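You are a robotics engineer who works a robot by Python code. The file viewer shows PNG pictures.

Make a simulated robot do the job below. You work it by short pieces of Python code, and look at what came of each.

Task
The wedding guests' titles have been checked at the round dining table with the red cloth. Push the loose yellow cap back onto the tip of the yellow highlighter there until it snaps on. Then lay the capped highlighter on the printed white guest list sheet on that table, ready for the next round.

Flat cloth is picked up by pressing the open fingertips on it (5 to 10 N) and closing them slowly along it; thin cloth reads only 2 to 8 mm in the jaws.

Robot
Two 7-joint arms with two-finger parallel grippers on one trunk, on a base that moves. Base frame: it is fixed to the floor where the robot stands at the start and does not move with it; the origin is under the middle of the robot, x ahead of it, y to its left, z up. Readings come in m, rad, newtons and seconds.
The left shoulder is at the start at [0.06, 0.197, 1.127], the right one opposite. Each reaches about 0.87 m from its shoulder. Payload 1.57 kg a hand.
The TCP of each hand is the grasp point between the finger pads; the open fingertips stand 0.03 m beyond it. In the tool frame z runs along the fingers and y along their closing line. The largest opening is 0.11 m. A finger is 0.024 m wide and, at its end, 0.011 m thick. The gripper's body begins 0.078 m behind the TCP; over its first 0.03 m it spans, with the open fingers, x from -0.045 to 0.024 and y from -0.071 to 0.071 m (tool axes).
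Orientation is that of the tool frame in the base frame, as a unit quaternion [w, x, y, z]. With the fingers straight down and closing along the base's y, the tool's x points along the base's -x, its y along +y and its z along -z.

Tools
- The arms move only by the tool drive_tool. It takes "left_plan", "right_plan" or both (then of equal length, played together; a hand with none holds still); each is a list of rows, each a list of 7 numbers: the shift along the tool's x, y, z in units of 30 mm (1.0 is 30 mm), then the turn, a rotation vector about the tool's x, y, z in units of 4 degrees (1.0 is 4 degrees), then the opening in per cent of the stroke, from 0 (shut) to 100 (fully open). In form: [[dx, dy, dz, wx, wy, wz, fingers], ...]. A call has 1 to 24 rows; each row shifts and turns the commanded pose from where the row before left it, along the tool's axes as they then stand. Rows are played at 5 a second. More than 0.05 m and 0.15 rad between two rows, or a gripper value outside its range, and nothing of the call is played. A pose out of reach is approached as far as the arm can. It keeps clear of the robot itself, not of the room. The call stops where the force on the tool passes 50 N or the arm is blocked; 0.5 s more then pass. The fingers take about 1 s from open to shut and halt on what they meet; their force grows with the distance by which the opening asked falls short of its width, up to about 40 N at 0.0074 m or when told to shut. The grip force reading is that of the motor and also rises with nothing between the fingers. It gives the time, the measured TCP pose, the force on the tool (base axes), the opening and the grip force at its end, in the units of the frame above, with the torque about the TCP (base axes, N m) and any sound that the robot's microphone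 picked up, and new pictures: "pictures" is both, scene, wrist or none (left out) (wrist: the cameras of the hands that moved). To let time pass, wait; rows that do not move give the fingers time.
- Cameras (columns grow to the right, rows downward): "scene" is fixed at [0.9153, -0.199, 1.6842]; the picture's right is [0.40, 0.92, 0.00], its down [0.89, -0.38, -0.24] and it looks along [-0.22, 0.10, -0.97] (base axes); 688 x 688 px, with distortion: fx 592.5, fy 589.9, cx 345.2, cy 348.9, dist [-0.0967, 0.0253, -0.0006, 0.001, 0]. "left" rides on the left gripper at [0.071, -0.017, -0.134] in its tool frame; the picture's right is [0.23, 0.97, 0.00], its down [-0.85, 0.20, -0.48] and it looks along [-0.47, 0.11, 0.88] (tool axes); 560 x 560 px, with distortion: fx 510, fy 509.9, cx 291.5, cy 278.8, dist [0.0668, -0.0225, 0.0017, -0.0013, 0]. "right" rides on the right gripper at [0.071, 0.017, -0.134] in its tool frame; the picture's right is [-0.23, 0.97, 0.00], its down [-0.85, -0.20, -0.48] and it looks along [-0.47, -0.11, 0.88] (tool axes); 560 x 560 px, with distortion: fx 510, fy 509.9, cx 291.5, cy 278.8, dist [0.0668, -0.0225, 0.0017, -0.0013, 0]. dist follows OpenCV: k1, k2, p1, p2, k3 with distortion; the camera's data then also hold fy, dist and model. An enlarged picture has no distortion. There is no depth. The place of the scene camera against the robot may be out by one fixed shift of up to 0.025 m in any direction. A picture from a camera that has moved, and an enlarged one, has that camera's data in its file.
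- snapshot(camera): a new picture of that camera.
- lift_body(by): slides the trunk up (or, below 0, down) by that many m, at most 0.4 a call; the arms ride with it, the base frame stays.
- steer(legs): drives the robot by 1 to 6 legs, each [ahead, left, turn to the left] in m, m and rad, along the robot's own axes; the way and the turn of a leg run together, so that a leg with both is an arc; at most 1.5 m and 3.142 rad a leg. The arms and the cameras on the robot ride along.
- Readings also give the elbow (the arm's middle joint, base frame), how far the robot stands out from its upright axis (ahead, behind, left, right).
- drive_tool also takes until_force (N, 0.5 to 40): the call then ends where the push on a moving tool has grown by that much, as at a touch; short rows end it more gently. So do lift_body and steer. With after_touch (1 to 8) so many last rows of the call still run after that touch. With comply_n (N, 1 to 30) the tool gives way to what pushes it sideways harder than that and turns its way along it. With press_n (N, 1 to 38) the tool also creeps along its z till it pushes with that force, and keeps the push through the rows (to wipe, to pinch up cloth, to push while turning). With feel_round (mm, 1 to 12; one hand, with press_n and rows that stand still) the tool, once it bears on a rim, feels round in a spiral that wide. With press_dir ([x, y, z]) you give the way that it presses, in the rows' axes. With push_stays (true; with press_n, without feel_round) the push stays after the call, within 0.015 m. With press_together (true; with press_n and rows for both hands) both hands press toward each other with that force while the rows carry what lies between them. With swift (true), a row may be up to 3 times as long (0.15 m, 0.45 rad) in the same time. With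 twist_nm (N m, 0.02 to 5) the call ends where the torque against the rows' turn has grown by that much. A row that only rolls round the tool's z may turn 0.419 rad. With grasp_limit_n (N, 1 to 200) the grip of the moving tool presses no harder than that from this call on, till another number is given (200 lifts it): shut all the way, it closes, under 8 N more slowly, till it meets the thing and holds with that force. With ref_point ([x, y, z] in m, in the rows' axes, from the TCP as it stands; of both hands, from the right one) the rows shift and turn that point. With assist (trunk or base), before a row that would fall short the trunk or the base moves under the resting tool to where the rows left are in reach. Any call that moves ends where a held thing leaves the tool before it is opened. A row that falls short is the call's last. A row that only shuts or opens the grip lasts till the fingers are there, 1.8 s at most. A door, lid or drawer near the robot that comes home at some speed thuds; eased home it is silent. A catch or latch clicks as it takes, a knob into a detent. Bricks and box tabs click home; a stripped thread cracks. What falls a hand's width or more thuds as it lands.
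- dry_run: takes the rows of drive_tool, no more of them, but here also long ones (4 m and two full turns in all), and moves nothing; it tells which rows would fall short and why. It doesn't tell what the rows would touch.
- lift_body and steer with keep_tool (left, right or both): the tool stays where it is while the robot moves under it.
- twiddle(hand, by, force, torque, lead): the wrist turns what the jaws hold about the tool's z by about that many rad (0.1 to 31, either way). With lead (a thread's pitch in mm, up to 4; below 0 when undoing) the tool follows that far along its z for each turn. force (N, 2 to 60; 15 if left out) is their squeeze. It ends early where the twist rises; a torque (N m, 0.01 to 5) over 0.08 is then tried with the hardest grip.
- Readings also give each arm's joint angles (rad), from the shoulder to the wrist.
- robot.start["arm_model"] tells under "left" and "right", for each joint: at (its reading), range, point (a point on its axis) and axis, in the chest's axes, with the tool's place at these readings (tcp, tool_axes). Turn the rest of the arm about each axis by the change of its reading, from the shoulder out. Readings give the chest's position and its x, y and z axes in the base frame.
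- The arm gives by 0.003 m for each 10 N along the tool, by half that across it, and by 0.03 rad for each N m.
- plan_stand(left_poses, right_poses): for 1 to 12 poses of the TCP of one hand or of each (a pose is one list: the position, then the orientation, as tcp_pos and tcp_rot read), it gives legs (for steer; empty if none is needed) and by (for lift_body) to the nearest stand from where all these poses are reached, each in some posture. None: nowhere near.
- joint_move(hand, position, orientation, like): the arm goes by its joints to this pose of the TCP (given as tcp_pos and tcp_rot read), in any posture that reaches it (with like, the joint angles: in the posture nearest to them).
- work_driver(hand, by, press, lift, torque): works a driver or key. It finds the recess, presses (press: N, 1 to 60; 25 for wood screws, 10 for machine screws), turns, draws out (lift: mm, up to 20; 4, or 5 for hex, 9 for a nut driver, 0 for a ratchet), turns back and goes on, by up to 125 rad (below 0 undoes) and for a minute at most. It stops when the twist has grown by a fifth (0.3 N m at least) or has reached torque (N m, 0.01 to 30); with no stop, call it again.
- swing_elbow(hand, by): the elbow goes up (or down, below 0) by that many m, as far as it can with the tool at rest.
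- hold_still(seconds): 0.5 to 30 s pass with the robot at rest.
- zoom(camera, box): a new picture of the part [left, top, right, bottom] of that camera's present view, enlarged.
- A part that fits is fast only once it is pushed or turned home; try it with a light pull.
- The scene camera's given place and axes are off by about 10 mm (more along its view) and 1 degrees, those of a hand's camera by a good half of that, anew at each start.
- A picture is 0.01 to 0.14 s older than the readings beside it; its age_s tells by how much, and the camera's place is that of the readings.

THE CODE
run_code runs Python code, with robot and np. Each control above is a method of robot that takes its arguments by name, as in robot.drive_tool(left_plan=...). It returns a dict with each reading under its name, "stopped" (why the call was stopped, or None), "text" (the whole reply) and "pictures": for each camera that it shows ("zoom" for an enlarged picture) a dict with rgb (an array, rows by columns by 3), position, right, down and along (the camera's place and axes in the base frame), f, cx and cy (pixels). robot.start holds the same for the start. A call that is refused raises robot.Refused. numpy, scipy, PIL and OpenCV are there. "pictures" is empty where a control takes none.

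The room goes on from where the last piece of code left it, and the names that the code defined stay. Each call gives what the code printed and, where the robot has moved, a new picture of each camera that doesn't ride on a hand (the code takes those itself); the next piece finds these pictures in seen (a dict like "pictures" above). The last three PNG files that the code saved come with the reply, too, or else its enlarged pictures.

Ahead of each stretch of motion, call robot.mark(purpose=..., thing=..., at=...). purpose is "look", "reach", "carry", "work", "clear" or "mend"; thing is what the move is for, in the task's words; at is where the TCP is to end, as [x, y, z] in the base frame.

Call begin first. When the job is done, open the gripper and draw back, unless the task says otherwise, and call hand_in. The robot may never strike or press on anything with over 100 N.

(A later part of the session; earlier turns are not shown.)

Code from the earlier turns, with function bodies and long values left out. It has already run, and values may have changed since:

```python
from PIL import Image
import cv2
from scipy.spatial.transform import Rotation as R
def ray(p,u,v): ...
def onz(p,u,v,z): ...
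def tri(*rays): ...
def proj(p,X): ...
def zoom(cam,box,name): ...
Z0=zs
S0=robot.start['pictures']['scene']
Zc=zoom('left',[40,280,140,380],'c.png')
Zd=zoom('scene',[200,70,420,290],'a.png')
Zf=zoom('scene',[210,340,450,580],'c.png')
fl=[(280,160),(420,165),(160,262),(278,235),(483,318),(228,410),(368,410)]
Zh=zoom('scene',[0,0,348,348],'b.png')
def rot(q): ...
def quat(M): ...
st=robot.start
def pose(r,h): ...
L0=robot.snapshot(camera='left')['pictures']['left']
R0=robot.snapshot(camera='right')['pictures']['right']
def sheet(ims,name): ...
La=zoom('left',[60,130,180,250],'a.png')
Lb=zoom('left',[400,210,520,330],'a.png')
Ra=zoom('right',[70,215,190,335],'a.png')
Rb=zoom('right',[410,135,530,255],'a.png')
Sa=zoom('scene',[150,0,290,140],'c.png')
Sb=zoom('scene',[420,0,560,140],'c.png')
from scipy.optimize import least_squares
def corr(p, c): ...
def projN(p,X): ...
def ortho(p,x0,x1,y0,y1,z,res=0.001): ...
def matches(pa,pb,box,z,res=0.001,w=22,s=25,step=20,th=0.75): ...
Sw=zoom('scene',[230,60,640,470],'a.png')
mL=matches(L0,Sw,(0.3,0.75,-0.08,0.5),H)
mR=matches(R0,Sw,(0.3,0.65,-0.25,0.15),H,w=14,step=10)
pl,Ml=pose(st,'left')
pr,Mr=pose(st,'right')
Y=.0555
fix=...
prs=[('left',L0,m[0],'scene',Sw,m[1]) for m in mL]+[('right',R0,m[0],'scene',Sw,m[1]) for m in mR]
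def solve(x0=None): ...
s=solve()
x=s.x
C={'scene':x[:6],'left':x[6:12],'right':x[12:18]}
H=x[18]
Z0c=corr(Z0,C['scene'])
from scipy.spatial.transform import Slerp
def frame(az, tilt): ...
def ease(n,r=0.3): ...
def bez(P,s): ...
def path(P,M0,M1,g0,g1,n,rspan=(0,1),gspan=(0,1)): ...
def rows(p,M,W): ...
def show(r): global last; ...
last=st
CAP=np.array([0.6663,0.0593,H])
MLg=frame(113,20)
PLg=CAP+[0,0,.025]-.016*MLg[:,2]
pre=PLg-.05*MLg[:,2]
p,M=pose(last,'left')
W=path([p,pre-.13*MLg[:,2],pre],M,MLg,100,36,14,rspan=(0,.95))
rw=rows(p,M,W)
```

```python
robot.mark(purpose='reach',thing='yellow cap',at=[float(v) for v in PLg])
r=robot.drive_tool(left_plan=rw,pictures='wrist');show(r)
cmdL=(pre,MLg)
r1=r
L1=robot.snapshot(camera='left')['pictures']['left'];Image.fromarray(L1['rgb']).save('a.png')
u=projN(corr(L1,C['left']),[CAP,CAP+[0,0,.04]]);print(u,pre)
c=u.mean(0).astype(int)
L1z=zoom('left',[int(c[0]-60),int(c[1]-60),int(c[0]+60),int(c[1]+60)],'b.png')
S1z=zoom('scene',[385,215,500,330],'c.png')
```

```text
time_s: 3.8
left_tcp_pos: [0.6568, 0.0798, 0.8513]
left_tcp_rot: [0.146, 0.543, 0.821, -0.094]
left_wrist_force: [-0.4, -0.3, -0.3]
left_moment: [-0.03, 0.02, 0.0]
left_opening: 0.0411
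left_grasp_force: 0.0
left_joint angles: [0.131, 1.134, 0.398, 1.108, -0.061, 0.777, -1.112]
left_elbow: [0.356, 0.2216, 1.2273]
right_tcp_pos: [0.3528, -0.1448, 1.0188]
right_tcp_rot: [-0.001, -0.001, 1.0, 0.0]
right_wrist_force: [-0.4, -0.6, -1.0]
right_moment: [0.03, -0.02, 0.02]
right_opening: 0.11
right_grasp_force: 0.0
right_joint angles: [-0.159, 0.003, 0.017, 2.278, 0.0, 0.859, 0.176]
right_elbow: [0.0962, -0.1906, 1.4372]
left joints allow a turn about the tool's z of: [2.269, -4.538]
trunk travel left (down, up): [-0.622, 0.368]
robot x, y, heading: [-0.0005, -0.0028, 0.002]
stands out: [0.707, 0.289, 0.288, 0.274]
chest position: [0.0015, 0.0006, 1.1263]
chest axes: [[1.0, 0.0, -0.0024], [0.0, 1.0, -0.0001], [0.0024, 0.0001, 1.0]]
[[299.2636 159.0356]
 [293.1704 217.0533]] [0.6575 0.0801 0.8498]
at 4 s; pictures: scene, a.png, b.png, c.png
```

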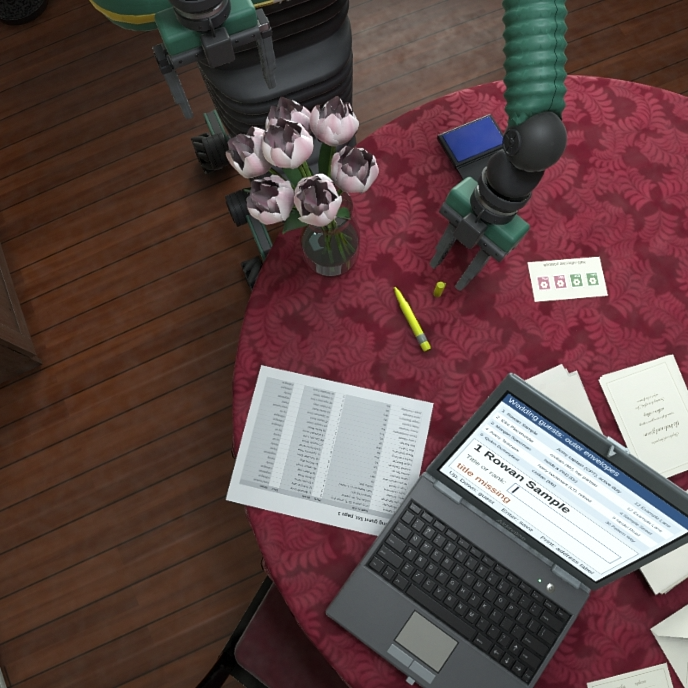

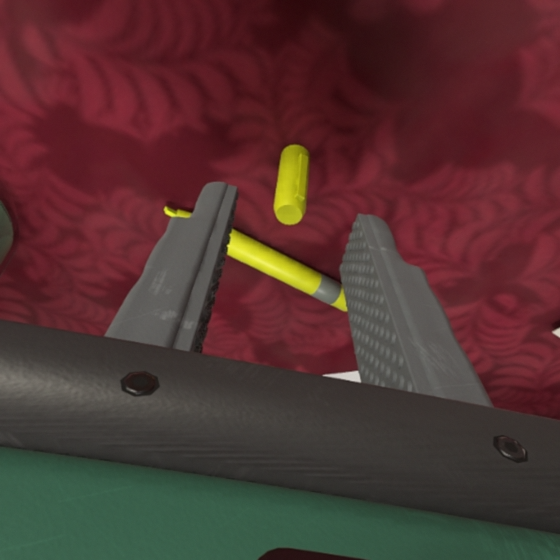

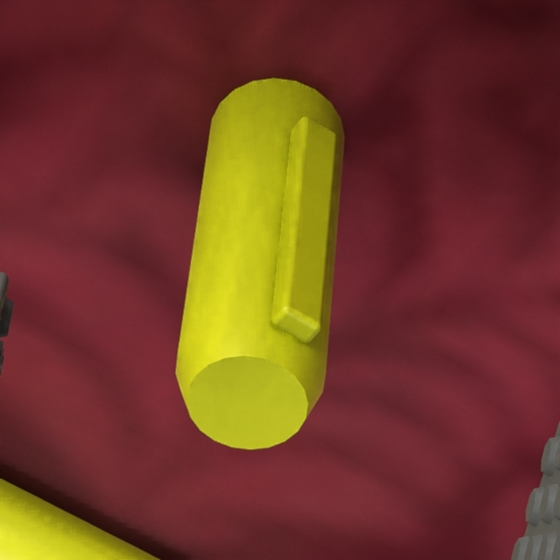

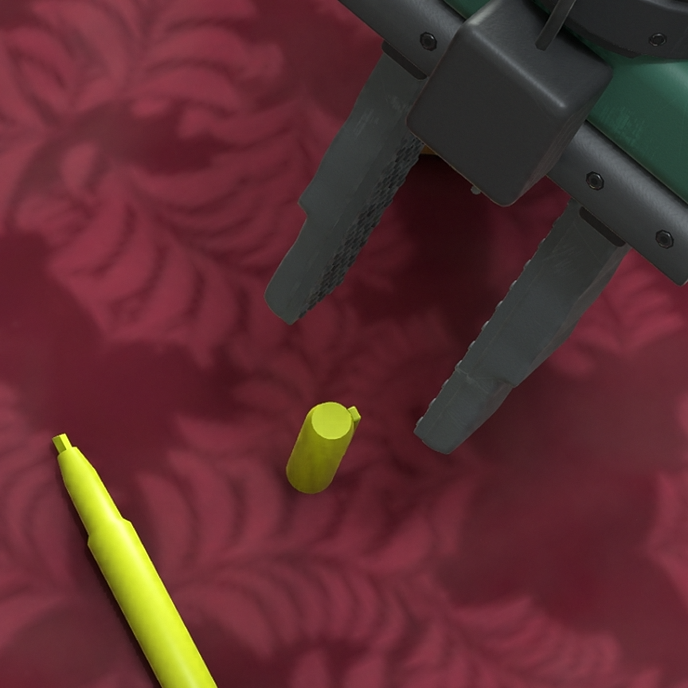

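```python
L1a=zoom('left',[180,170,290,280],'a.png');L1b=zoom('left',[310,190,420,300],'a.png');sheet([L1a['rgb'],L1b['rgb']],'a.png')
p1,M1=pose(r1,'left')
A=np.array([L1['right'],L1['down'],L1['along']]).T;A0=np.array([L0['right'],L0['down'],L0['along']]).T
print(M1.T@(L1['position']-p1),Ml.T@(L0['position']-pl));print(M1.T@A-Ml.T@A0)
print(np.degrees(R.from_matrix(MLg.T@M1).as_rotvec()))
Y1=r1['left_opening']/2+.0004
for x in (.012,-.012):
    print(projN(corr(L1a,C['left']),p1+M1@[x,-Y1,.03]),projN(corr(L1b,C['left']),p1+M1@[x,Y1,.03]),projN(corr(S1z,C['scene']),[p1+M1@[x,-Y1,.03],p1+M1@[x,Y1,.03]]).ravel())
print(tri(ray(corr(L1z,C['left']),248,402),ray(corr(S1z,C['scene']),331,420.5)))
```

```text
[ 0.0708 -0.0172 -0.1351] [ 0.0712 -0.0159 -0.1334]
[[ 0.0014 -0.0003  0.0012]
 [-0.0003  0.001   0.0009]
 [-0.0006  0.0009  0.0005]]
[-0.2549 -0.0076  0.0053]
[[323.4862  73.4952]] [[258.7252 104.6991]] [339.771  284.9699 459.786  388.4851]
[[262.0866 389.0609]] [[164.3854 404.5907]] [286.5779 330.9384 407.7249 436.2015]
(array([0.6653, 0.0591, 0.8017]), [0.0007074755067007983, 0.0007074755067005587])
at 4 s; pictures: a.png
```

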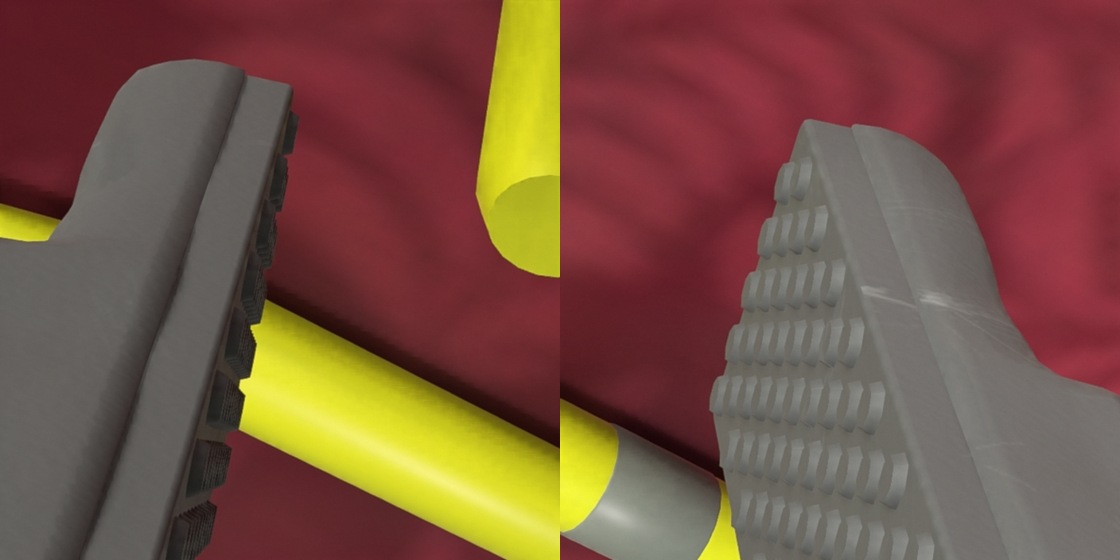

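```python
def axes(p): 
    A=np.array([p['right'],p['down'],p['along']]).T;U,_,Vt=np.linalg.svd(A);return U@Vt
CT={'left':(np.array([.071,-.017,-.134]),Ml.T@axes(L0)),'right':(np.array([.071,.017,-.134]),Mr.T@axes(R0))}
def tcam(p,h,c=None):
    q=dict(p);q['position']=CT[h][0];q['right'],q['down'],q['along']=CT[h][1].T
    return corr(q,C[h] if c is None else c)
def wcam(p,h,P,M,c=None):
    q=tcam(p,h,c)
    q['position']=P+M@q['position']
    for k in('right','down','along'): q[k]=M@q[k]
    return q
def campose(p,h):
    M=axes(p)@CT[h][1].T;return p['position']-M@CT[h][0],M
def best(r,p,h):
    P,M=campose(p,h);return (P+pose(r,h)[0])/2,M
views={'L0':('left',)+best(st,L0,'left'),'R0':('right',)+best(st,R0,'right'),'L1':('left',)+best(r1,L1,'left')}
print(campose(L1,'left')[0],p1,pre)
# (camera, view, picture, pixel, x sign, y sign, opening)
fix=[('left','L0',La,(346,158),1,-1,.11),('left','L0',Lb,(243,110),1,1,.11),('left','L0',Lb,(137,368),-1,1,.11),
('right','R0',Ra,(301,102),1,-1,.11),('right','R0',Ra,(407,352),-1,-1,.11),('right','R0',Rb,(175,128),1,1,.11),
('left','L1',L1a,(293,85),1,-1,.0411),('left','L1',L1b,(245,120),1,1,.0411),
('scene','R0',Sa,(231,577),-1,-1,.11),('scene','R0',Sa,(581,447),-1,1,.11),('scene','L0',Sb,(124,431),-1,-1,.11),('scene','L0',Sb,(458,303),-1,1,.11),('scene','L0',Sb,(424,246),1,1,.11),
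('scene','L1',S1z,(291,325),-1,-1,.0411),('scene','L1',S1z,(414,433),-1,1,.0411)]
m1=matches(corr(L1,C['left']),corr(Sw,C['scene']),(0.5,0.86,-0.15,0.2),H,w=12,s=6,step=12);print(len(m1),np.median([m[2] for m in m1],0))
prs=[('L0',L0,m[0],m[1]) for m in mL[::2]]+[('R0',R0,m[0],m[1]) for m in mR]+[('L1',L1,m[0],m[1]) for m in m1]
pts=[('L1',L1z,(248,402),S1z,(331,420.5))]
def solve():
    names=list(views)
    def res(x):
        Cc={'scene':x[:6],'left':x[6:12],'right':x[12:18]};h=x[18];b=x[19];dv=dict(zip(names,x[20:].reshape(-1,6)))
        r=list(x[:3]/.015)+list(x[3:6]/.015)+list(x[6:9]/.004)+list(x[9:12]/.008)+list(x[12:15]/.004)+list(x[15:18]/.008)+[(b-.0008)/.0005]
        for n in names: r+=list(dv[n][:3]/.0006)+list(dv[n][3:]/.002)
        vp={n:(views[n][1]+dv[n][:3],views[n][2]@R.from_rotvec(dv[n][3:]).as_matrix()) for n in names}
        cache={}
        def cc(cam,v,p):
            if id(p) not in cache: cache[id(p)]=corr(p,Cc[cam]) if cam=='scene' else wcam(p,cam,*vp[v],Cc[cam])
            return cache[id(p)]
        f=[]
        for cam,v,p,uv,sx,sy,op in fix:
            X=vp[v][0]+vp[v][1]@[.012*sx,sy*(op/2+b),.03]
            o,d=ray(cc(cam,v,p),*uv);f+=list(np.cross(X-o,d)/(.0006 if cam=='scene' else .0002))
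        for v,p,uv,ps,us in pts:
            o,d=ray(cc(views[v][0],v,p),*uv);o2,d2=ray(cc('scene',v,ps),*us);n=np.cross(d,d2);f.append((o-o2)@n/np.linalg.norm(n)/.0003)
        res.f=np.array(f);r+=f
        for v,p,ua,ub in prs:
            r+=list((onz(cc(views[v][0],v,p),*ua,h)-onz(cc('scene',v,Sw),*ub,h))[:2]/.0004)
        return np.array(r)
    s=least_squares(res,np.r_[C['scene'],C['left'],C['right'],H,.0008,np.zeros(6*len(names))],loss='soft_l1',x_scale=.01)
    res(s.x);print('fix resid',np.round(res.f,1));x=s.x
    print('sd',np.sqrt(np.diag(np.linalg.inv(s.jac.T@s.jac)))[:20])
    vp={n:(views[n][1]+d[:3],views[n][2]@R.from_rotvec(d[3:]).as_matrix()) for n,d in zip(names,x[20:].reshape(-1,6))}
    print(x[18:20],x[20:].reshape(-1,6))
    return {'scene':x[:6],'left':x[6:12],'right':x[12:18]},x[18],vp
C,H,vp=solve();print(C)
top,e=tri(ray(wcam(L1z,'left',*vp['L1']),248,402),ray(corr(S1z,C['scene']),331,420.5))
print('top',top,e,'base',onz(corr(Z0,C['scene']),430,201,H),onz(wcam(L1z,'left',*vp['L1']),277,131,H))
P1,N1=vp['L1'];G=np.array([top[0],top[1],H+.025]);print('grasp point in tool',N1.T@(G-P1))
```

```text
[0.6566 0.0801 0.8523] [0.6568 0.0798 0.8513] [0.6575 0.0801 0.8498]
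138 [0.0014 0.0001 0.    ]
fix resid [ 0.  -0.1  0.   0.  -0.4 -0.2 -0.1  2.7  1.1  0.2 -2.   0.9 -0.3  2.1
 -1.   0.1  0.1  0.1 -0.  -0.2  0.1 -1.   0.1 -0.6 -0.2 -0.5  0.1  0.5
  0.5 -0.3 -0.6 -0.4  0.2  0.1  0.8  0.5 -0.1 -1.1 -0.7  1.5 -0.3 -0.6
  1.  -0.2 -0.4 -0.4]
sd [0.0017 0.0012 0.0018 0.0012 0.0015 0.0018 0.0004 0.0003 0.0005 0.0017
 0.0019 0.0016 0.0007 0.0006 0.0006 0.0032 0.003  0.0035 0.0007 0.0001]
[0.7603 0.0009] [[-0.0002 -0.0002 -0.0001 -0.0008 -0.0001 -0.0011]
 [-0.0001  0.0002  0.     -0.0003  0.0001  0.0003]
 [ 0.0003  0.      0.0001  0.001   0.0008  0.0003]]
{'scene': array([-0.0042, -0.0015,  0.0061,  0.001 , -0.0078, -0.0049]), 'left': array([ 0.0004,  0.0036, -0.0031,  0.0072,  0.002 ,  0.004 ]), 'right': array([ 0.0001,  0.002 , -0.0052, -0.0025, -0.005 ,  0.0098])}
top [0.6662 0.0593 0.8002] [6.711600358462432e-05, 6.711600358473586e-05] base [0.6663 0.0593 0.7603] [0.6658 0.0596 0.7603]
grasp point in tool [0.0013 0.0001 0.0703]
at 4 s; pictures: none, as the robot has not moved
```

```python
def line(d,n,g0,g1=None,w=(0,0,0)):
    s=ease(n);ds=np.diff(np.r_[0,s]);g1=g0 if g1 is None else g1
    return [[float(v) for v in np.r_[np.array(d)*k/.03,np.degrees(np.array(w))*k/4,g0+(g1-g0)*t]] for k,t in zip(ds,s)]
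rw=line([.0013,.0001,.0543],6,36,24)+[[0,0,0,0,0,0,18],[0,0,0,0,0,0,12],[0,0,0,0,0,0,0],[0,0,0,0,0,0,0]]
r=robot.drive_tool(left_plan=rw,pictures='wrist');show(r)
L2=robot.snapshot(camera='left')['pictures']['left'];Image.fromarray(L2['rgb']).save('a.png')
L2z=zoom('left',[205,130,385,310],'b.png')
S2z=zoom('scene',[385,215,500,330],'c.png')
```

```text
time_s: 6.6
left_tcp_pos: [0.6639, 0.0655, 0.8005]
left_tcp_rot: [0.145, 0.543, 0.822, -0.098]
left_wrist_force: [-0.3, -0.1, 0.1]
left_mean force: [0.01, 0.13, -0.14]
left_moment: [0.0, -0.01, 0.0]
left_opening: 0.0112
left_grasp_force: 40.0
left_joint angles: [0.084, 1.283, 0.387, 0.981, -0.072, 0.756, -1.117]
left_elbow: [0.3687, 0.2089, 1.1856]
right_tcp_pos: [0.3528, -0.1448, 1.0188]
right_tcp_rot: [-0.001, -0.001, 1.0, 0.0]
right_wrist_force: [0.3, -0.1, -0.5]
right_mean force: [0.09, 0.14, 0.09]
right_moment: [0.01, -0.02, -0.02]
right_opening: 0.11
right_grasp_force: 0.1
right_joint angles: [-0.159, 0.003, 0.017, 2.278, 0.0, 0.859, 0.176]
right_elbow: [0.0962, -0.1906, 1.4372]
left joints allow a turn about the tool's z of: [2.269, -4.538]
trunk travel left (down, up): [-0.622, 0.368]
robot x, y, heading: [-0.0005, -0.0028, 0.002]
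stands out: [0.714, 0.289, 0.275, 0.274]
chest position: [0.0015, 0.0005, 1.1263]
chest axes: [[1.0, 0.0, -0.0024], [0.0, 1.0, 0.0], [0.0024, 0.0, 1.0]]
at 7 s; pictures: scene, a.png, b.png, c.png
```

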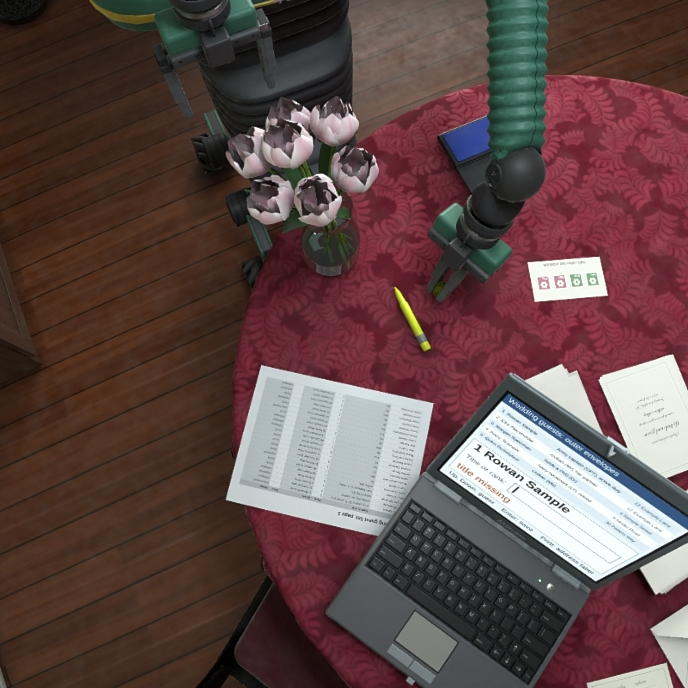

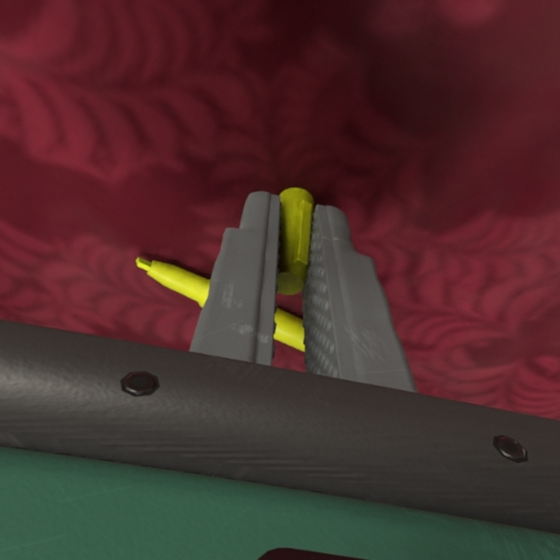

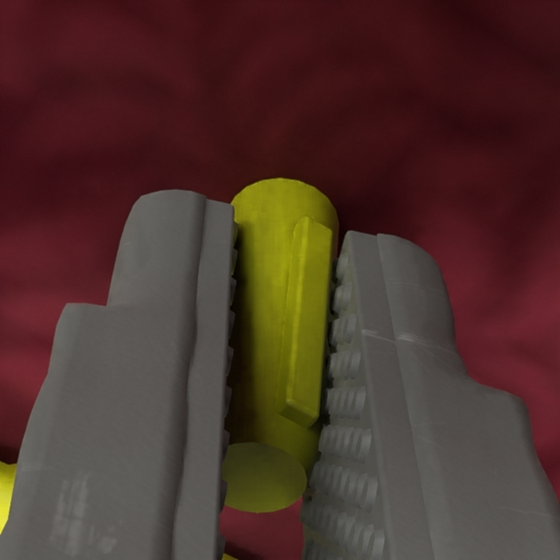

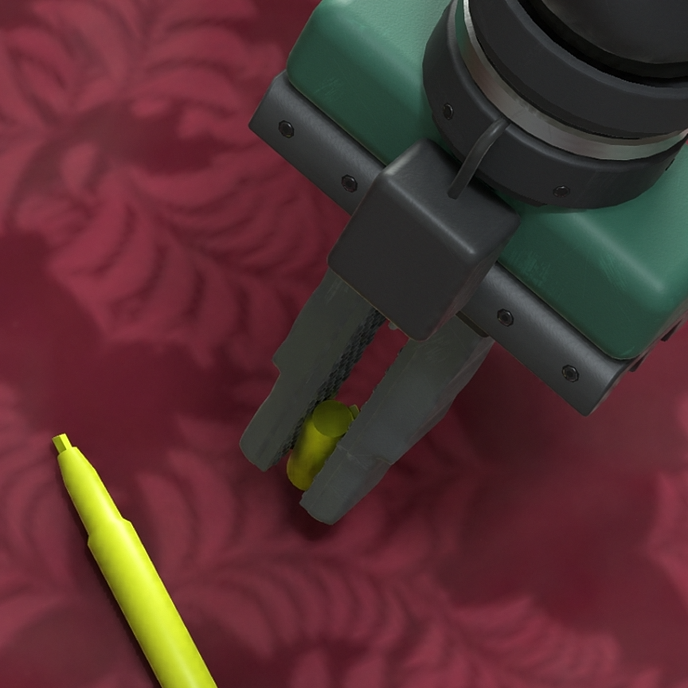

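```python
r2=r
P2,M2=best(r2,L2,'left')
capTop=M2.T@(np.array([.6662,.0593,H+.04])-P2);capMouth=M2.T@(np.array([.6662,.0593,H])-P2)
print('cap in tool',capTop,capMouth,projN(tcam(L2z,'left'),[capTop,capMouth]))
L2p=zoom('left',[120,230,220,330],'c.png')
robot.mark(purpose='carry',thing='yellow cap',at=[0.664,0.065,0.95])
r=robot.lift_body(by=0.15);show(r);r3=r
L3=robot.snapshot(camera='left')['pictures']['left'];R3=robot.snapshot(camera='right')['pictures']['right']
sheet([L3['rgb'],R3['rgb']],'a.png')
S3=robot.snapshot(camera='scene')['pictures']['scene'];print(S3['position'])
```

```text
cap in tool [-0.0059 -0.0005  0.0022] [ 0.0077 -0.0004  0.0398] [[250.6347 475.145 ]
 [279.1286 222.5559]]
time_s: 9.0
left_tcp_pos: [0.6637, 0.0649, 0.9492]
left_tcp_rot: [0.145, 0.543, 0.822, -0.098]
left_wrist_force: [0.7, 0.3, 0.1]
left_moment: [0.01, -0.01, -0.02]
left_opening: 0.0112
left_grasp_force: 39.3
left_joint angles: [0.082, 1.279, 0.384, 0.988, -0.066, 0.752, -1.119]
left_elbow: [0.3686, 0.2112, 1.3344]
right_tcp_pos: [0.3529, -0.1436, 1.1677]
right_tcp_rot: [-0.002, -0.001, 1.0, 0.0]
right_wrist_force: [0.1, 0.2, -0.4]
right_moment: [0.0, -0.05, 0.01]
right_opening: 0.11
right_grasp_force: 0.2
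right_joint angles: [-0.168, 0.003, 0.012, 2.279, 0.0, 0.859, 0.18]
right_elbow: [0.0959, -0.1931, 1.5873]
trunk travel left (down, up): [-0.772, 0.218]
robot x, y, heading: [-0.0005, -0.0028, 0.002]
stands out: [0.714, 0.289, 0.275, 0.274]
chest position: [0.0026, -0.0008, 1.2764]
chest axes: [[1.0, 0.0, -0.0027], [0.0, 1.0, 0.0], [0.0027, 0.0, 1.0]]
[ 0.9153 -0.199   1.6842]
at 9 s; pictures: scene, c.png, a.png
```

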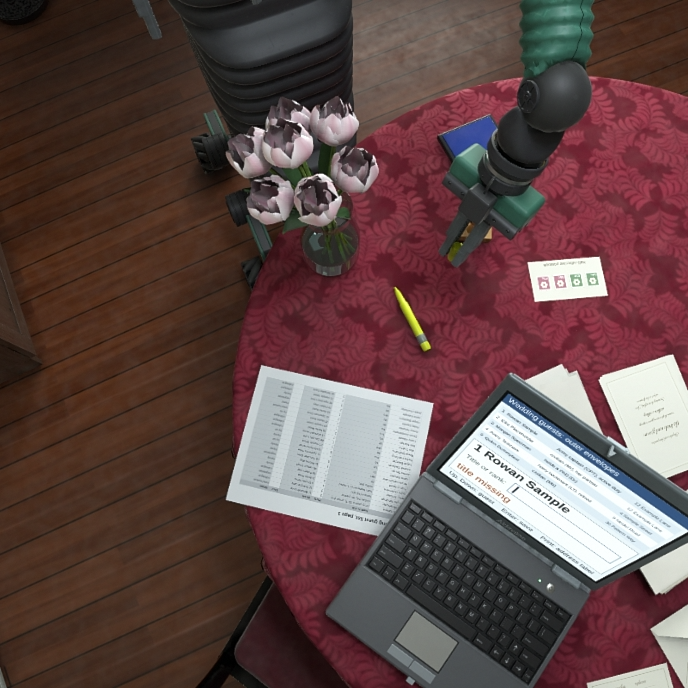

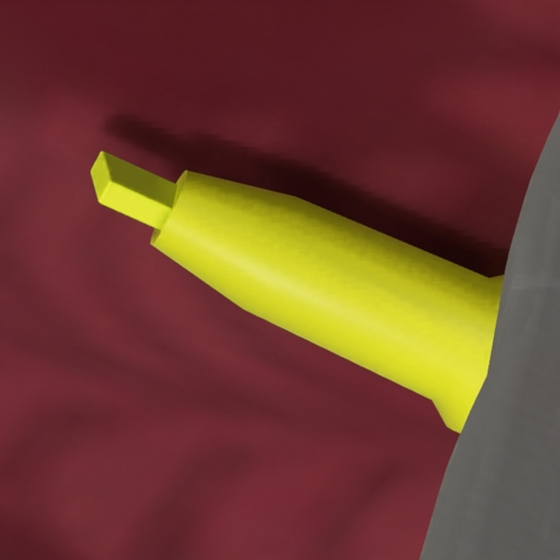

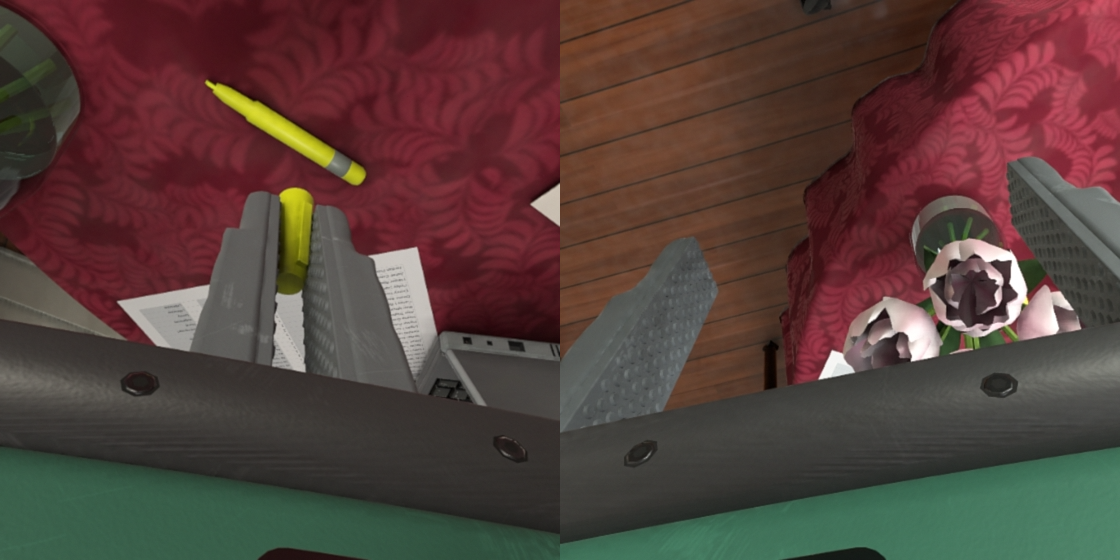

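```python
R3c=wcam(R3,'right',*best(r3,R3,'right'));L3c=wcam(L3,'left',*best(r3,L3,'left'));Zdc=corr(Zd,C['scene']);S0c=corr(S0,C['scene'])
for a,b in [((280,160),(415,287)),((160,262),(331,345)),((420,165),(500,335))]:
    print(tri(ray(Zdc,*a),ray(R3c,*b)))
print('chair leg',onz(R3c,211,347,0.0),onz(wcam(R0,'right',*vp['R0']),203,378,0.0),tri(ray(R3c,211,347),ray(wcam(R0,'right',*vp['R0']),203,378)))
print('wheel',onz(R3c,257,8,0.06))
print('sheet corners',tri(ray(L3c,117,300),ray(corr(Zf,C['scene']),153,71)),tri(ray(L3c,416,247),ray(corr(Zf,C['scene']),635,178)))
print('cabinet',onz(L3c,0,240,0),onz(L3c,140,345,0))
for f,w in zip(fl,(138,148,150,157,145,148,152)):
    o,d=ray(Zdc,*f);print(f,w,[np.round(o+d/(d@Zdc['along'])*Zd['f']*s/w,3) for s in(.052,)])
L3p=zoom('left',[195,40,385,230],'a.png')
R3z=zoom('right',[160,280,320,440],'b.png')
L3z=zoom('left',[205,130,385,310],'c.png')
```

```text
(array([ 0.4509, -0.0903,  1.0318]), [0.00018852937480459865, 0.00018852937480453262])
(array([ 0.4788, -0.1514,  1.0355]), [0.0018776335425499259, 0.0018776335425498983])
(array([ 0.4872, -0.0443,  1.0476]), [0.0026731896182031253, 0.002673189618203224])
chair leg [ 1.1487 -0.6011  0.    ] [ 1.1505 -0.6053  0.    ] (array([ 1.1245, -0.5894,  0.0355]), [0.0013665044512530412, 0.0013665044512527402])
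wheel [ 0.2836 -0.2042  0.06  ]
sheet corners (array([ 0.667 , -0.2497,  0.7579]), [0.0008392166525531202, 0.000839216652552782]) (array([ 0.8295, -0.0233,  0.7594]), [0.0005003875368695442, 0.0005003875368695465])
cabinet [ 0.449 -1.256  0.   ] [ 0.9932 -1.4986  0.    ]
(280, 160) 138 [array([ 0.494, -0.101,  1.093])]
(420, 165) 148 [array([ 0.543, -0.063,  1.132])]
(160, 262) 150 [array([ 0.543, -0.16 ,  1.131])]
(278, 235) 157 [array([ 0.566, -0.123,  1.157])]
(483, 318) 145 [array([ 0.593, -0.06 ,  1.107])]
(228, 410) 148 [array([ 0.594, -0.158,  1.111])]
(368, 410) 152 [array([ 0.621, -0.115,  1.125])]
at 9 s; pictures: a.png, b.png, c.png
```

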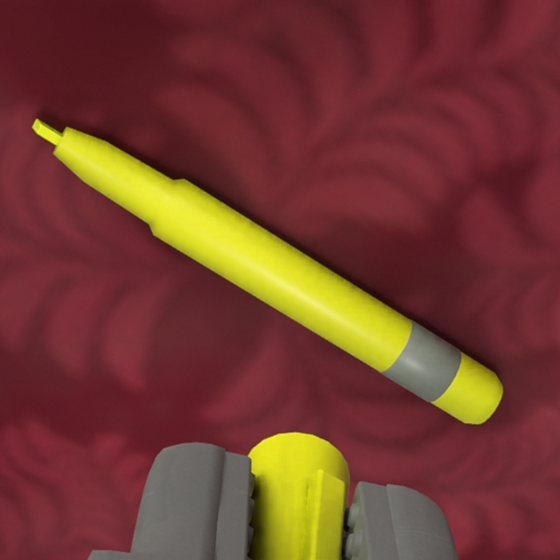

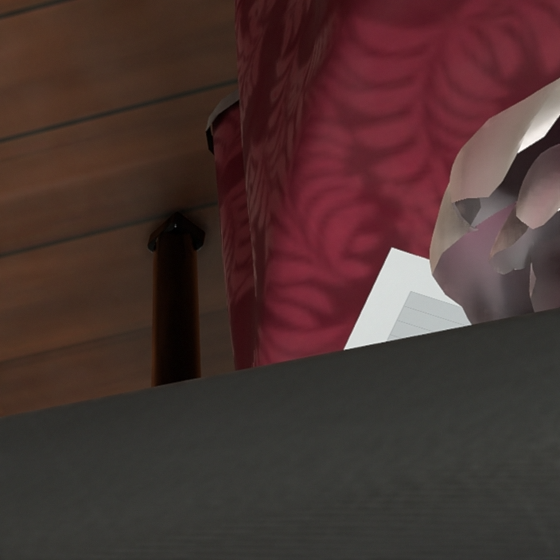

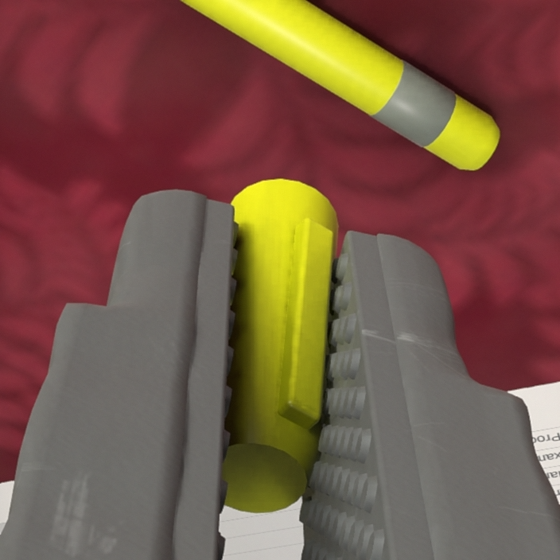

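```python
L3pc=wcam(L3p,'left',*best(r3,L3,'left'));Z0c=corr(Z0,C['scene'])
for n,a,b in [('nib',(36,125),(177,165)),('cone',(60,141),(185,181)),('shoulder',(171,208),(228,262)),('band1',(397,346),(325,451)),('band2',(447,377),(350,497)),('end',(490,401),(372,538))]:
    print(n,tri(ray(L3pc,*a),ray(Z0c,*b)),onz(L3pc,*a,H+.007),onz(Z0c,*b,H+.007))
print('dia',np.linalg.norm(onz(L3pc,412,321,H+.007)-onz(L3pc,381,371,H+.007))*abs(ray(L3pc,397,346)[1][2]))
ax=(capMouth-capTop)/.04;th=np.arctan2(ax[0],ax[2]);print(np.degrees(th))
def mate(az,el):
    h=np.array([np.cos(np.radians(az)),np.sin(np.radians(az)),0]);u=np.array([0,0,1.]);e=np.radians(el)
    a=h*np.cos(e)+u*np.sin(e);zR=h*np.sin(e)-u*np.cos(e);yR=np.cross(zR,a)
    eL=-yR;m=-a
    xL=np.sin(th)*m+np.cos(th)*eL;zL=np.cos(th)*m-np.sin(th)*eL
    return a,np.array([a,yR,zR]).T,np.array([xL,np.cross(zL,xL),zL]).T
a,MRm,MLm=mate(100,50);print(a,MLm)
wait=np.array([.43,.21,1.19])-MLm@capMouth
p,M=pose(r3,'left')
print(wait,np.degrees(R.from_matrix(M.T@MLm).magnitude()))
W=path([p,p+[-.03,.05,.2],wait],M,MLm,0,0,16)
rw=rows(p,M,W)
print(robot.dry_run(left_plan=rw)['text'])
```

```text
nib (array([ 0.6315, -0.0016,  0.7655]), [0.0006356443448226664, 0.0006356443448227861]) [ 0.6319 -0.0002  0.7673] [ 0.6315 -0.0022  0.7673]
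cone (array([ 0.637 , -0.0015,  0.7659]), [0.0008342160855319799, 0.0008342160855321481]) [ 0.6375 -0.0002  0.7673] [ 0.6366 -0.0021  0.7673]
shoulder (array([ 0.6631, -0.0001,  0.7661]), [0.0009786225295757322, 0.0009786225295756435]) [0.6637 0.0011 0.7673] [ 0.6626 -0.0009  0.7673]
band1 (array([0.7221, 0.0022, 0.7657]), [0.001107752996288048, 0.0011077529962879198]) [0.7224 0.0037 0.7673] [0.7216 0.0011 0.7673]
band2 (array([0.7364, 0.0029, 0.7659]), [0.000983799999532931, 0.0009837999995331438]) [0.7365 0.0043 0.7673] [0.7359 0.0019 0.7673]
end (array([0.7488, 0.0036, 0.7653]), [0.000898279810492763, 0.0008982798104926411]) [0.7485 0.0053 0.7673] [0.7485 0.0026 0.7673]
dia 0.012342047466042307
19.942440517610954
[-0.1116  0.633   0.766 ] [[-0.8877 -0.133   0.4408]
 [-0.3791  0.7544 -0.5358]
 [-0.2613 -0.6428 -0.7201]]
[0.4193 0.2345 1.2204] 85.11213213231281
every row is in reach
at 9 s; pictures: scene
```

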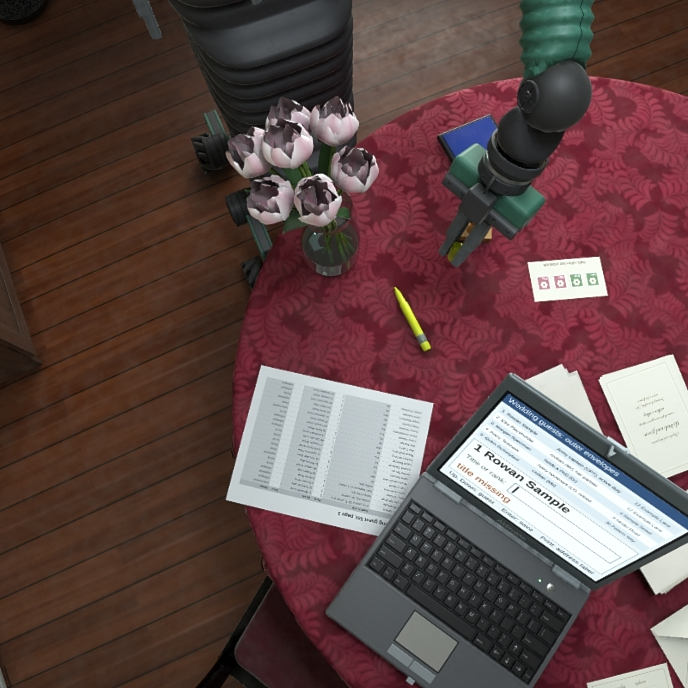

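```python
robot.mark(purpose='carry',thing='yellow cap',at=[float(v) for v in wait])
r=robot.drive_tool(left_plan=rw);show(r)
assert r['stopped'] is None and r['left_tcp_pos'][2]>1.2
robot.mark(purpose='reach',thing='yellow highlighter',at=[0.69,0.001,0.792])
r=robot.steer(legs=[[0.2055*.6,-0.6255*.6,0.9405*.6]]);show(r);r4=r
L4=robot.snapshot(camera='left')['pictures']['left'];R4=robot.snapshot(camera='right')['pictures']['right']
sheet([L4['rgb'],R4['rgb']],'a.png');print({k:v for k,v in r['pictures']['scene'].items() if k!='rgb'})
```

```text
time_s: 12.6
left_tcp_pos: [0.4167, 0.2338, 1.2197]
left_tcp_rot: [0.194, -0.136, 0.917, -0.32]
left_wrist_force: [0.2, 0.5, 0.0]
left_moment: [0.0, -0.02, -0.04]
left_opening: 0.0112
left_grasp_force: 40.0
left_joint angles: [1.199, 0.059, 0.623, 2.286, 0.942, 0.96, -0.913]
left_elbow: [0.098, 0.2349, 1.5843]
right_tcp_pos: [0.3526, -0.1435, 1.1681]
right_tcp_rot: [-0.001, -0.001, 1.0, -0.001]
right_wrist_force: [-0.2, 0.1, -0.1]
right_moment: [0.01, -0.01, 0.02]
right_opening: 0.11
right_grasp_force: 0.1
right_joint angles: [-0.166, 0.009, 0.01, 2.276, 0.0, 0.859, 0.176]
right_elbow: [0.0961, -0.1897, 1.5876]
left joints allow a turn about the tool's z of: [2.094, -3.84]
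trunk travel left (down, up): [-0.772, 0.218]
robot x, y, heading: [-0.0005, -0.0028, 0.002]
stands out: [0.442, 0.29, 0.42, 0.274]
chest position: [0.0006, 0.0004, 1.2759]
chest axes: [[1.0, 0.0, -0.0013], [0.0, 1.0, -0.0006], [0.0013, 0.0006, 1.0]]
time_s: 15.7
left_tcp_pos: [0.4469, 0.1013, 1.2198]
left_tcp_rot: [0.275, -0.386, 0.844, -0.253]
left_wrist_force: [-0.4, 0.8, 0.1]
left_moment: [-0.04, -0.04, -0.03]
left_opening: 0.0112
left_grasp_force: 40.3
left_joint angles: [1.197, 0.061, 0.625, 2.285, 0.942, 0.96, -0.911]
left_elbow: [0.1749, -0.0694, 1.5852]
right_tcp_pos: [0.5938, -0.2549, 1.1669]
right_tcp_rot: [-0.001, -0.279, 0.96, -0.001]
right_wrist_force: [-0.7, 0.2, 0.0]
right_moment: [-0.04, 0.03, 0.05]
right_opening: 0.11
right_grasp_force: 0.1
right_joint angles: [-0.166, 0.007, 0.01, 2.276, 0.0, 0.859, 0.176]
right_elbow: [0.4024, -0.4289, 1.5867]
trunk travel left (down, up): [-0.772, 0.218]
robot x, y, heading: [0.2203, -0.3257, 0.569]
stands out: [0.443, 0.32, 0.419, 0.295]
chest position: [0.22, -0.3199, 1.2758]
chest axes: [[0.8439, 0.5365, -0.0012], [-0.5365, 0.8439, -0.0001], [0.0009, 0.0008, 1.0]]
{'position': array([ 0.9153, -0.199 ,  1.6842]), 'right': array([0.3955, 0.9185, 0.    ]), 'down': array([ 0.8905, -0.3835, -0.2448]), 'along': array([-0.2248,  0.0968, -0.9696]), 'f': 592.5, 'cx': 345.2, 'cy': 348.9, 'fy': 589.9, 'dist': array([-0.0967,  0.0253, -0.0006,  0.001 ,  0.    ]), 'model': 'radial', 'age_s': 0.06}
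at 16 s; pictures: scene, a.png
```

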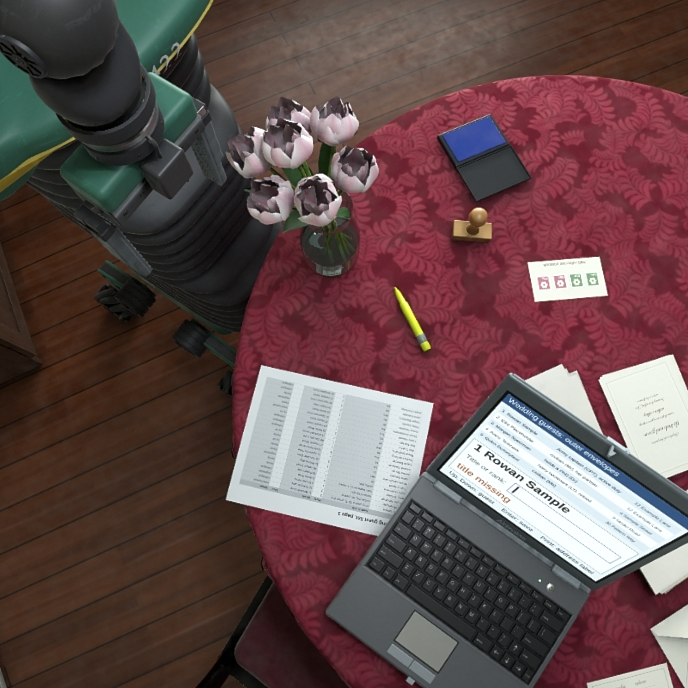

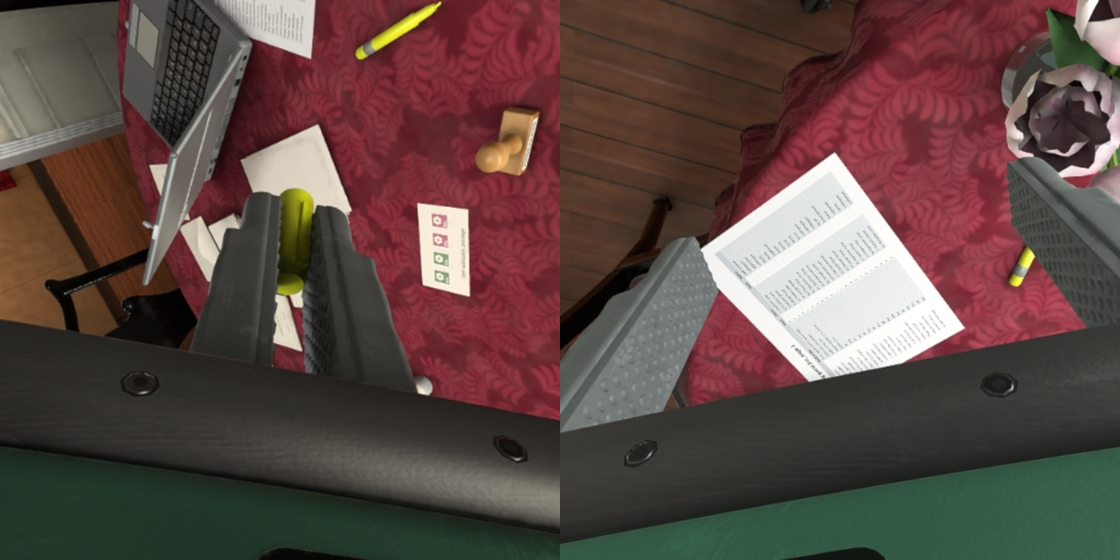

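```python
R4c=wcam(R4,'right',*best(r4,R4,'right'));L4c=wcam(L4,'left',*best(r4,L4,'left'))
print('flower',tri(ray(Zdc,228,410),ray(R4c,505,122)),'laptop corner',tri(ray(L4c,172,152),ray(S0c,511,374)))
r=robot.steer(legs=[[0.2055*.4,-0.6255*.4,0.374]]);show(r);r5=r
TIP=np.array([.6315,-.0016,H+.0064]);END=np.array([.7488,.0036,H+.0064]);d=(TIP-END)/np.linalg.norm(TIP-END)
azp=np.degrees(np.arctan2(d[1],d[0]))%360;MRg=frame(azp,0)
PRg=TIP-.058*d;PRg[2]=H+.031;preR=PRg+[0,0,.045];print(azp,PRg)
p,M=pose(r5,'right')
W=path([p,preR+[0.02,0,.22],preR],M,MRg,100,36,18,rspan=(0,.9),gspan=(0,.7))
rw=rows(p,M,W)
print(robot.dry_run(right_plan=rw+[[0,0,1.5,0,0,0,36]])['text'])
L5=robot.snapshot(camera='left')['pictures']['left'];R5=robot.snapshot(camera='right')['pictures']['right']
sheet([L5['rgb'],R5['rgb']],'a.png')
```

```text
flower (array([ 0.5441, -0.1509,  1.022 ]), [0.0002678252360477385, 0.00026782523604780583]) laptop corner (array([0.8548, 0.026 , 1.0021]), [0.0019893547834569404, 0.0019893547834569474])
time_s: 18.2
left_tcp_pos: [0.5071, 0.0276, 1.22]
left_tcp_rot: [0.316, -0.536, 0.757, -0.197]
left_wrist_force: [0.5, -0.5, 0.0]
left_moment: [0.01, -0.01, -0.03]
left_opening: 0.0112
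left_grasp_force: 39.8
left_joint angles: [1.197, 0.061, 0.625, 2.285, 0.942, 0.96, -0.911]
left_elbow: [0.3184, -0.2304, 1.5839]
right_tcp_pos: [0.7747, -0.2494, 1.1679]
right_tcp_rot: [0.0, -0.452, 0.892, -0.001]
right_wrist_force: [-0.3, 0.3, 0.8]
right_moment: [0.01, 0.04, -0.01]
right_opening: 0.11
right_grasp_force: 0.1
right_joint angles: [-0.166, 0.007, 0.01, 2.276, 0.0, 0.859, 0.175]
right_elbow: [0.6619, -0.4793, 1.5881]
trunk travel left (down, up): [-0.772, 0.218]
robot x, y, heading: [0.451, -0.4483, 0.938]
stands out: [0.443, 0.321, 0.419, 0.297]
chest position: [0.4509, -0.4456, 1.2765]
chest axes: [[0.5909, 0.8068, -0.0013], [-0.8068, 0.5909, 0.0004], [0.0011, 0.0008, 1.0]]
182.53830445212296 [0.6894 0.001  0.7913]
every row is in reach
at 18 s; pictures: scene, a.png
```

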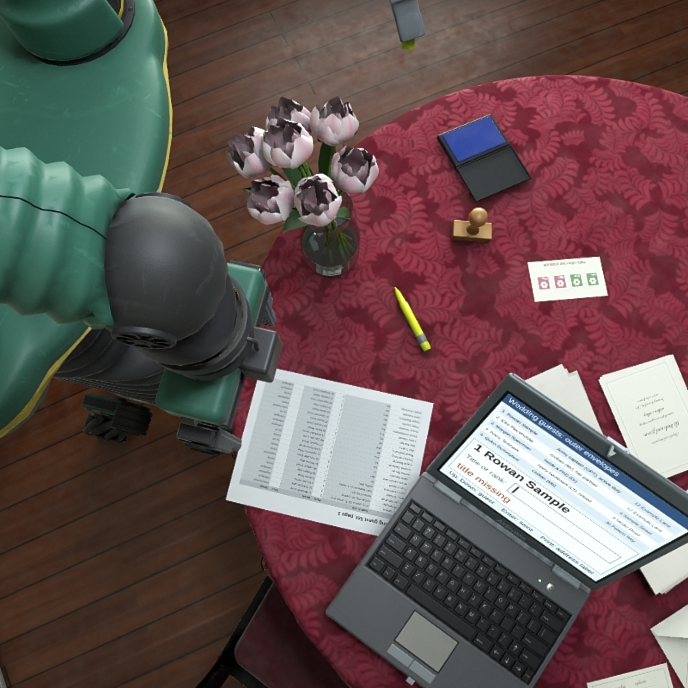

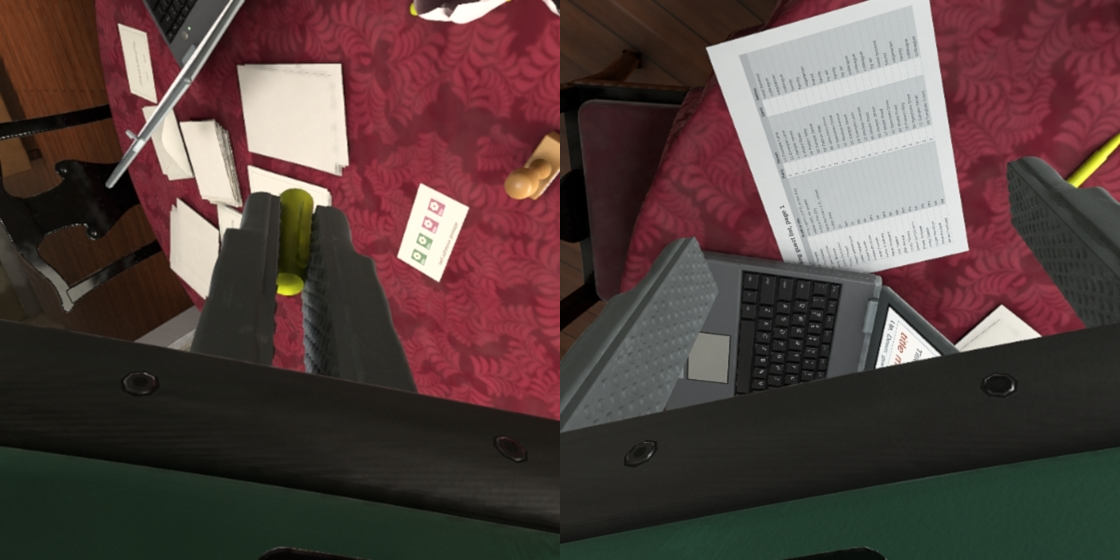

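```python
W=path([p,preR+[0.04,0.005,.22],preR],M,MRg,100,36,17,rspan=(0,.9),gspan=(0,.7))
rw=rows(p,M,W)
r=robot.drive_tool(right_plan=rw);show(r);r6=r
R6=robot.snapshot(camera='right')['pictures']['right'];Image.fromarray(R6['rgb']).save('a.png')
R6z=zoom('right',[130,20,450,340],'b.png')
R6a=zoom('right',[170,195,280,305],'c.png');R6b=zoom('right',[300,175,410,285],'c.png');sheet([R6a['rgb'],R6b['rgb']],'c.png')
print(preR,campose(R6,'right')[0])
print(projN(wcam(R6z,'right',*best(r6,R6,'right')),[TIP,END]))
```

```text
time_s: 22.8
left_tcp_pos: [0.5056, 0.0301, 1.2206]
left_tcp_rot: [0.317, -0.535, 0.758, -0.198]
left_wrist_force: [-0.3, 0.6, 0.8]
left_moment: [0.0, -0.01, 0.01]
left_opening: 0.0112
left_grasp_force: 39.8
left_joint angles: [1.199, 0.056, 0.623, 2.288, 0.944, 0.963, -0.913]
left_elbow: [0.3204, -0.2316, 1.5858]
right_tcp_pos: [0.6877, -0.0003, 0.8374]
right_tcp_rot: [-0.001, -0.022, 1.0, -0.002]
right_wrist_force: [0.0, -0.5, 0.3]
right_moment: [-0.01, 0.01, -0.01]
right_opening: 0.0411
right_grasp_force: 0.1
right_joint angles: [-0.452, 1.333, 0.15, 1.213, -0.253, 0.614, 1.588]
right_elbow: [0.6923, -0.2076, 1.3152]
right joints allow a turn about the tool's z of: [0.0, -5.061]
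trunk travel left (down, up): [-0.772, 0.218]
robot x, y, heading: [0.4506, -0.4481, 0.938]
stands out: [0.561, 0.321, 0.421, 0.298]
chest position: [0.4478, -0.4434, 1.2766]
chest axes: [[0.5908, 0.8068, -0.002], [-0.8068, 0.5908, -0.0015], [0.0, 0.0025, 1.0]]
[0.6894 0.001  0.8363] [ 0.6895 -0.0001  0.8365]
[[228.5239  53.4476]
 [340.6947 505.3498]]
at 23 s; pictures: scene, a.png, b.png, c.png
```

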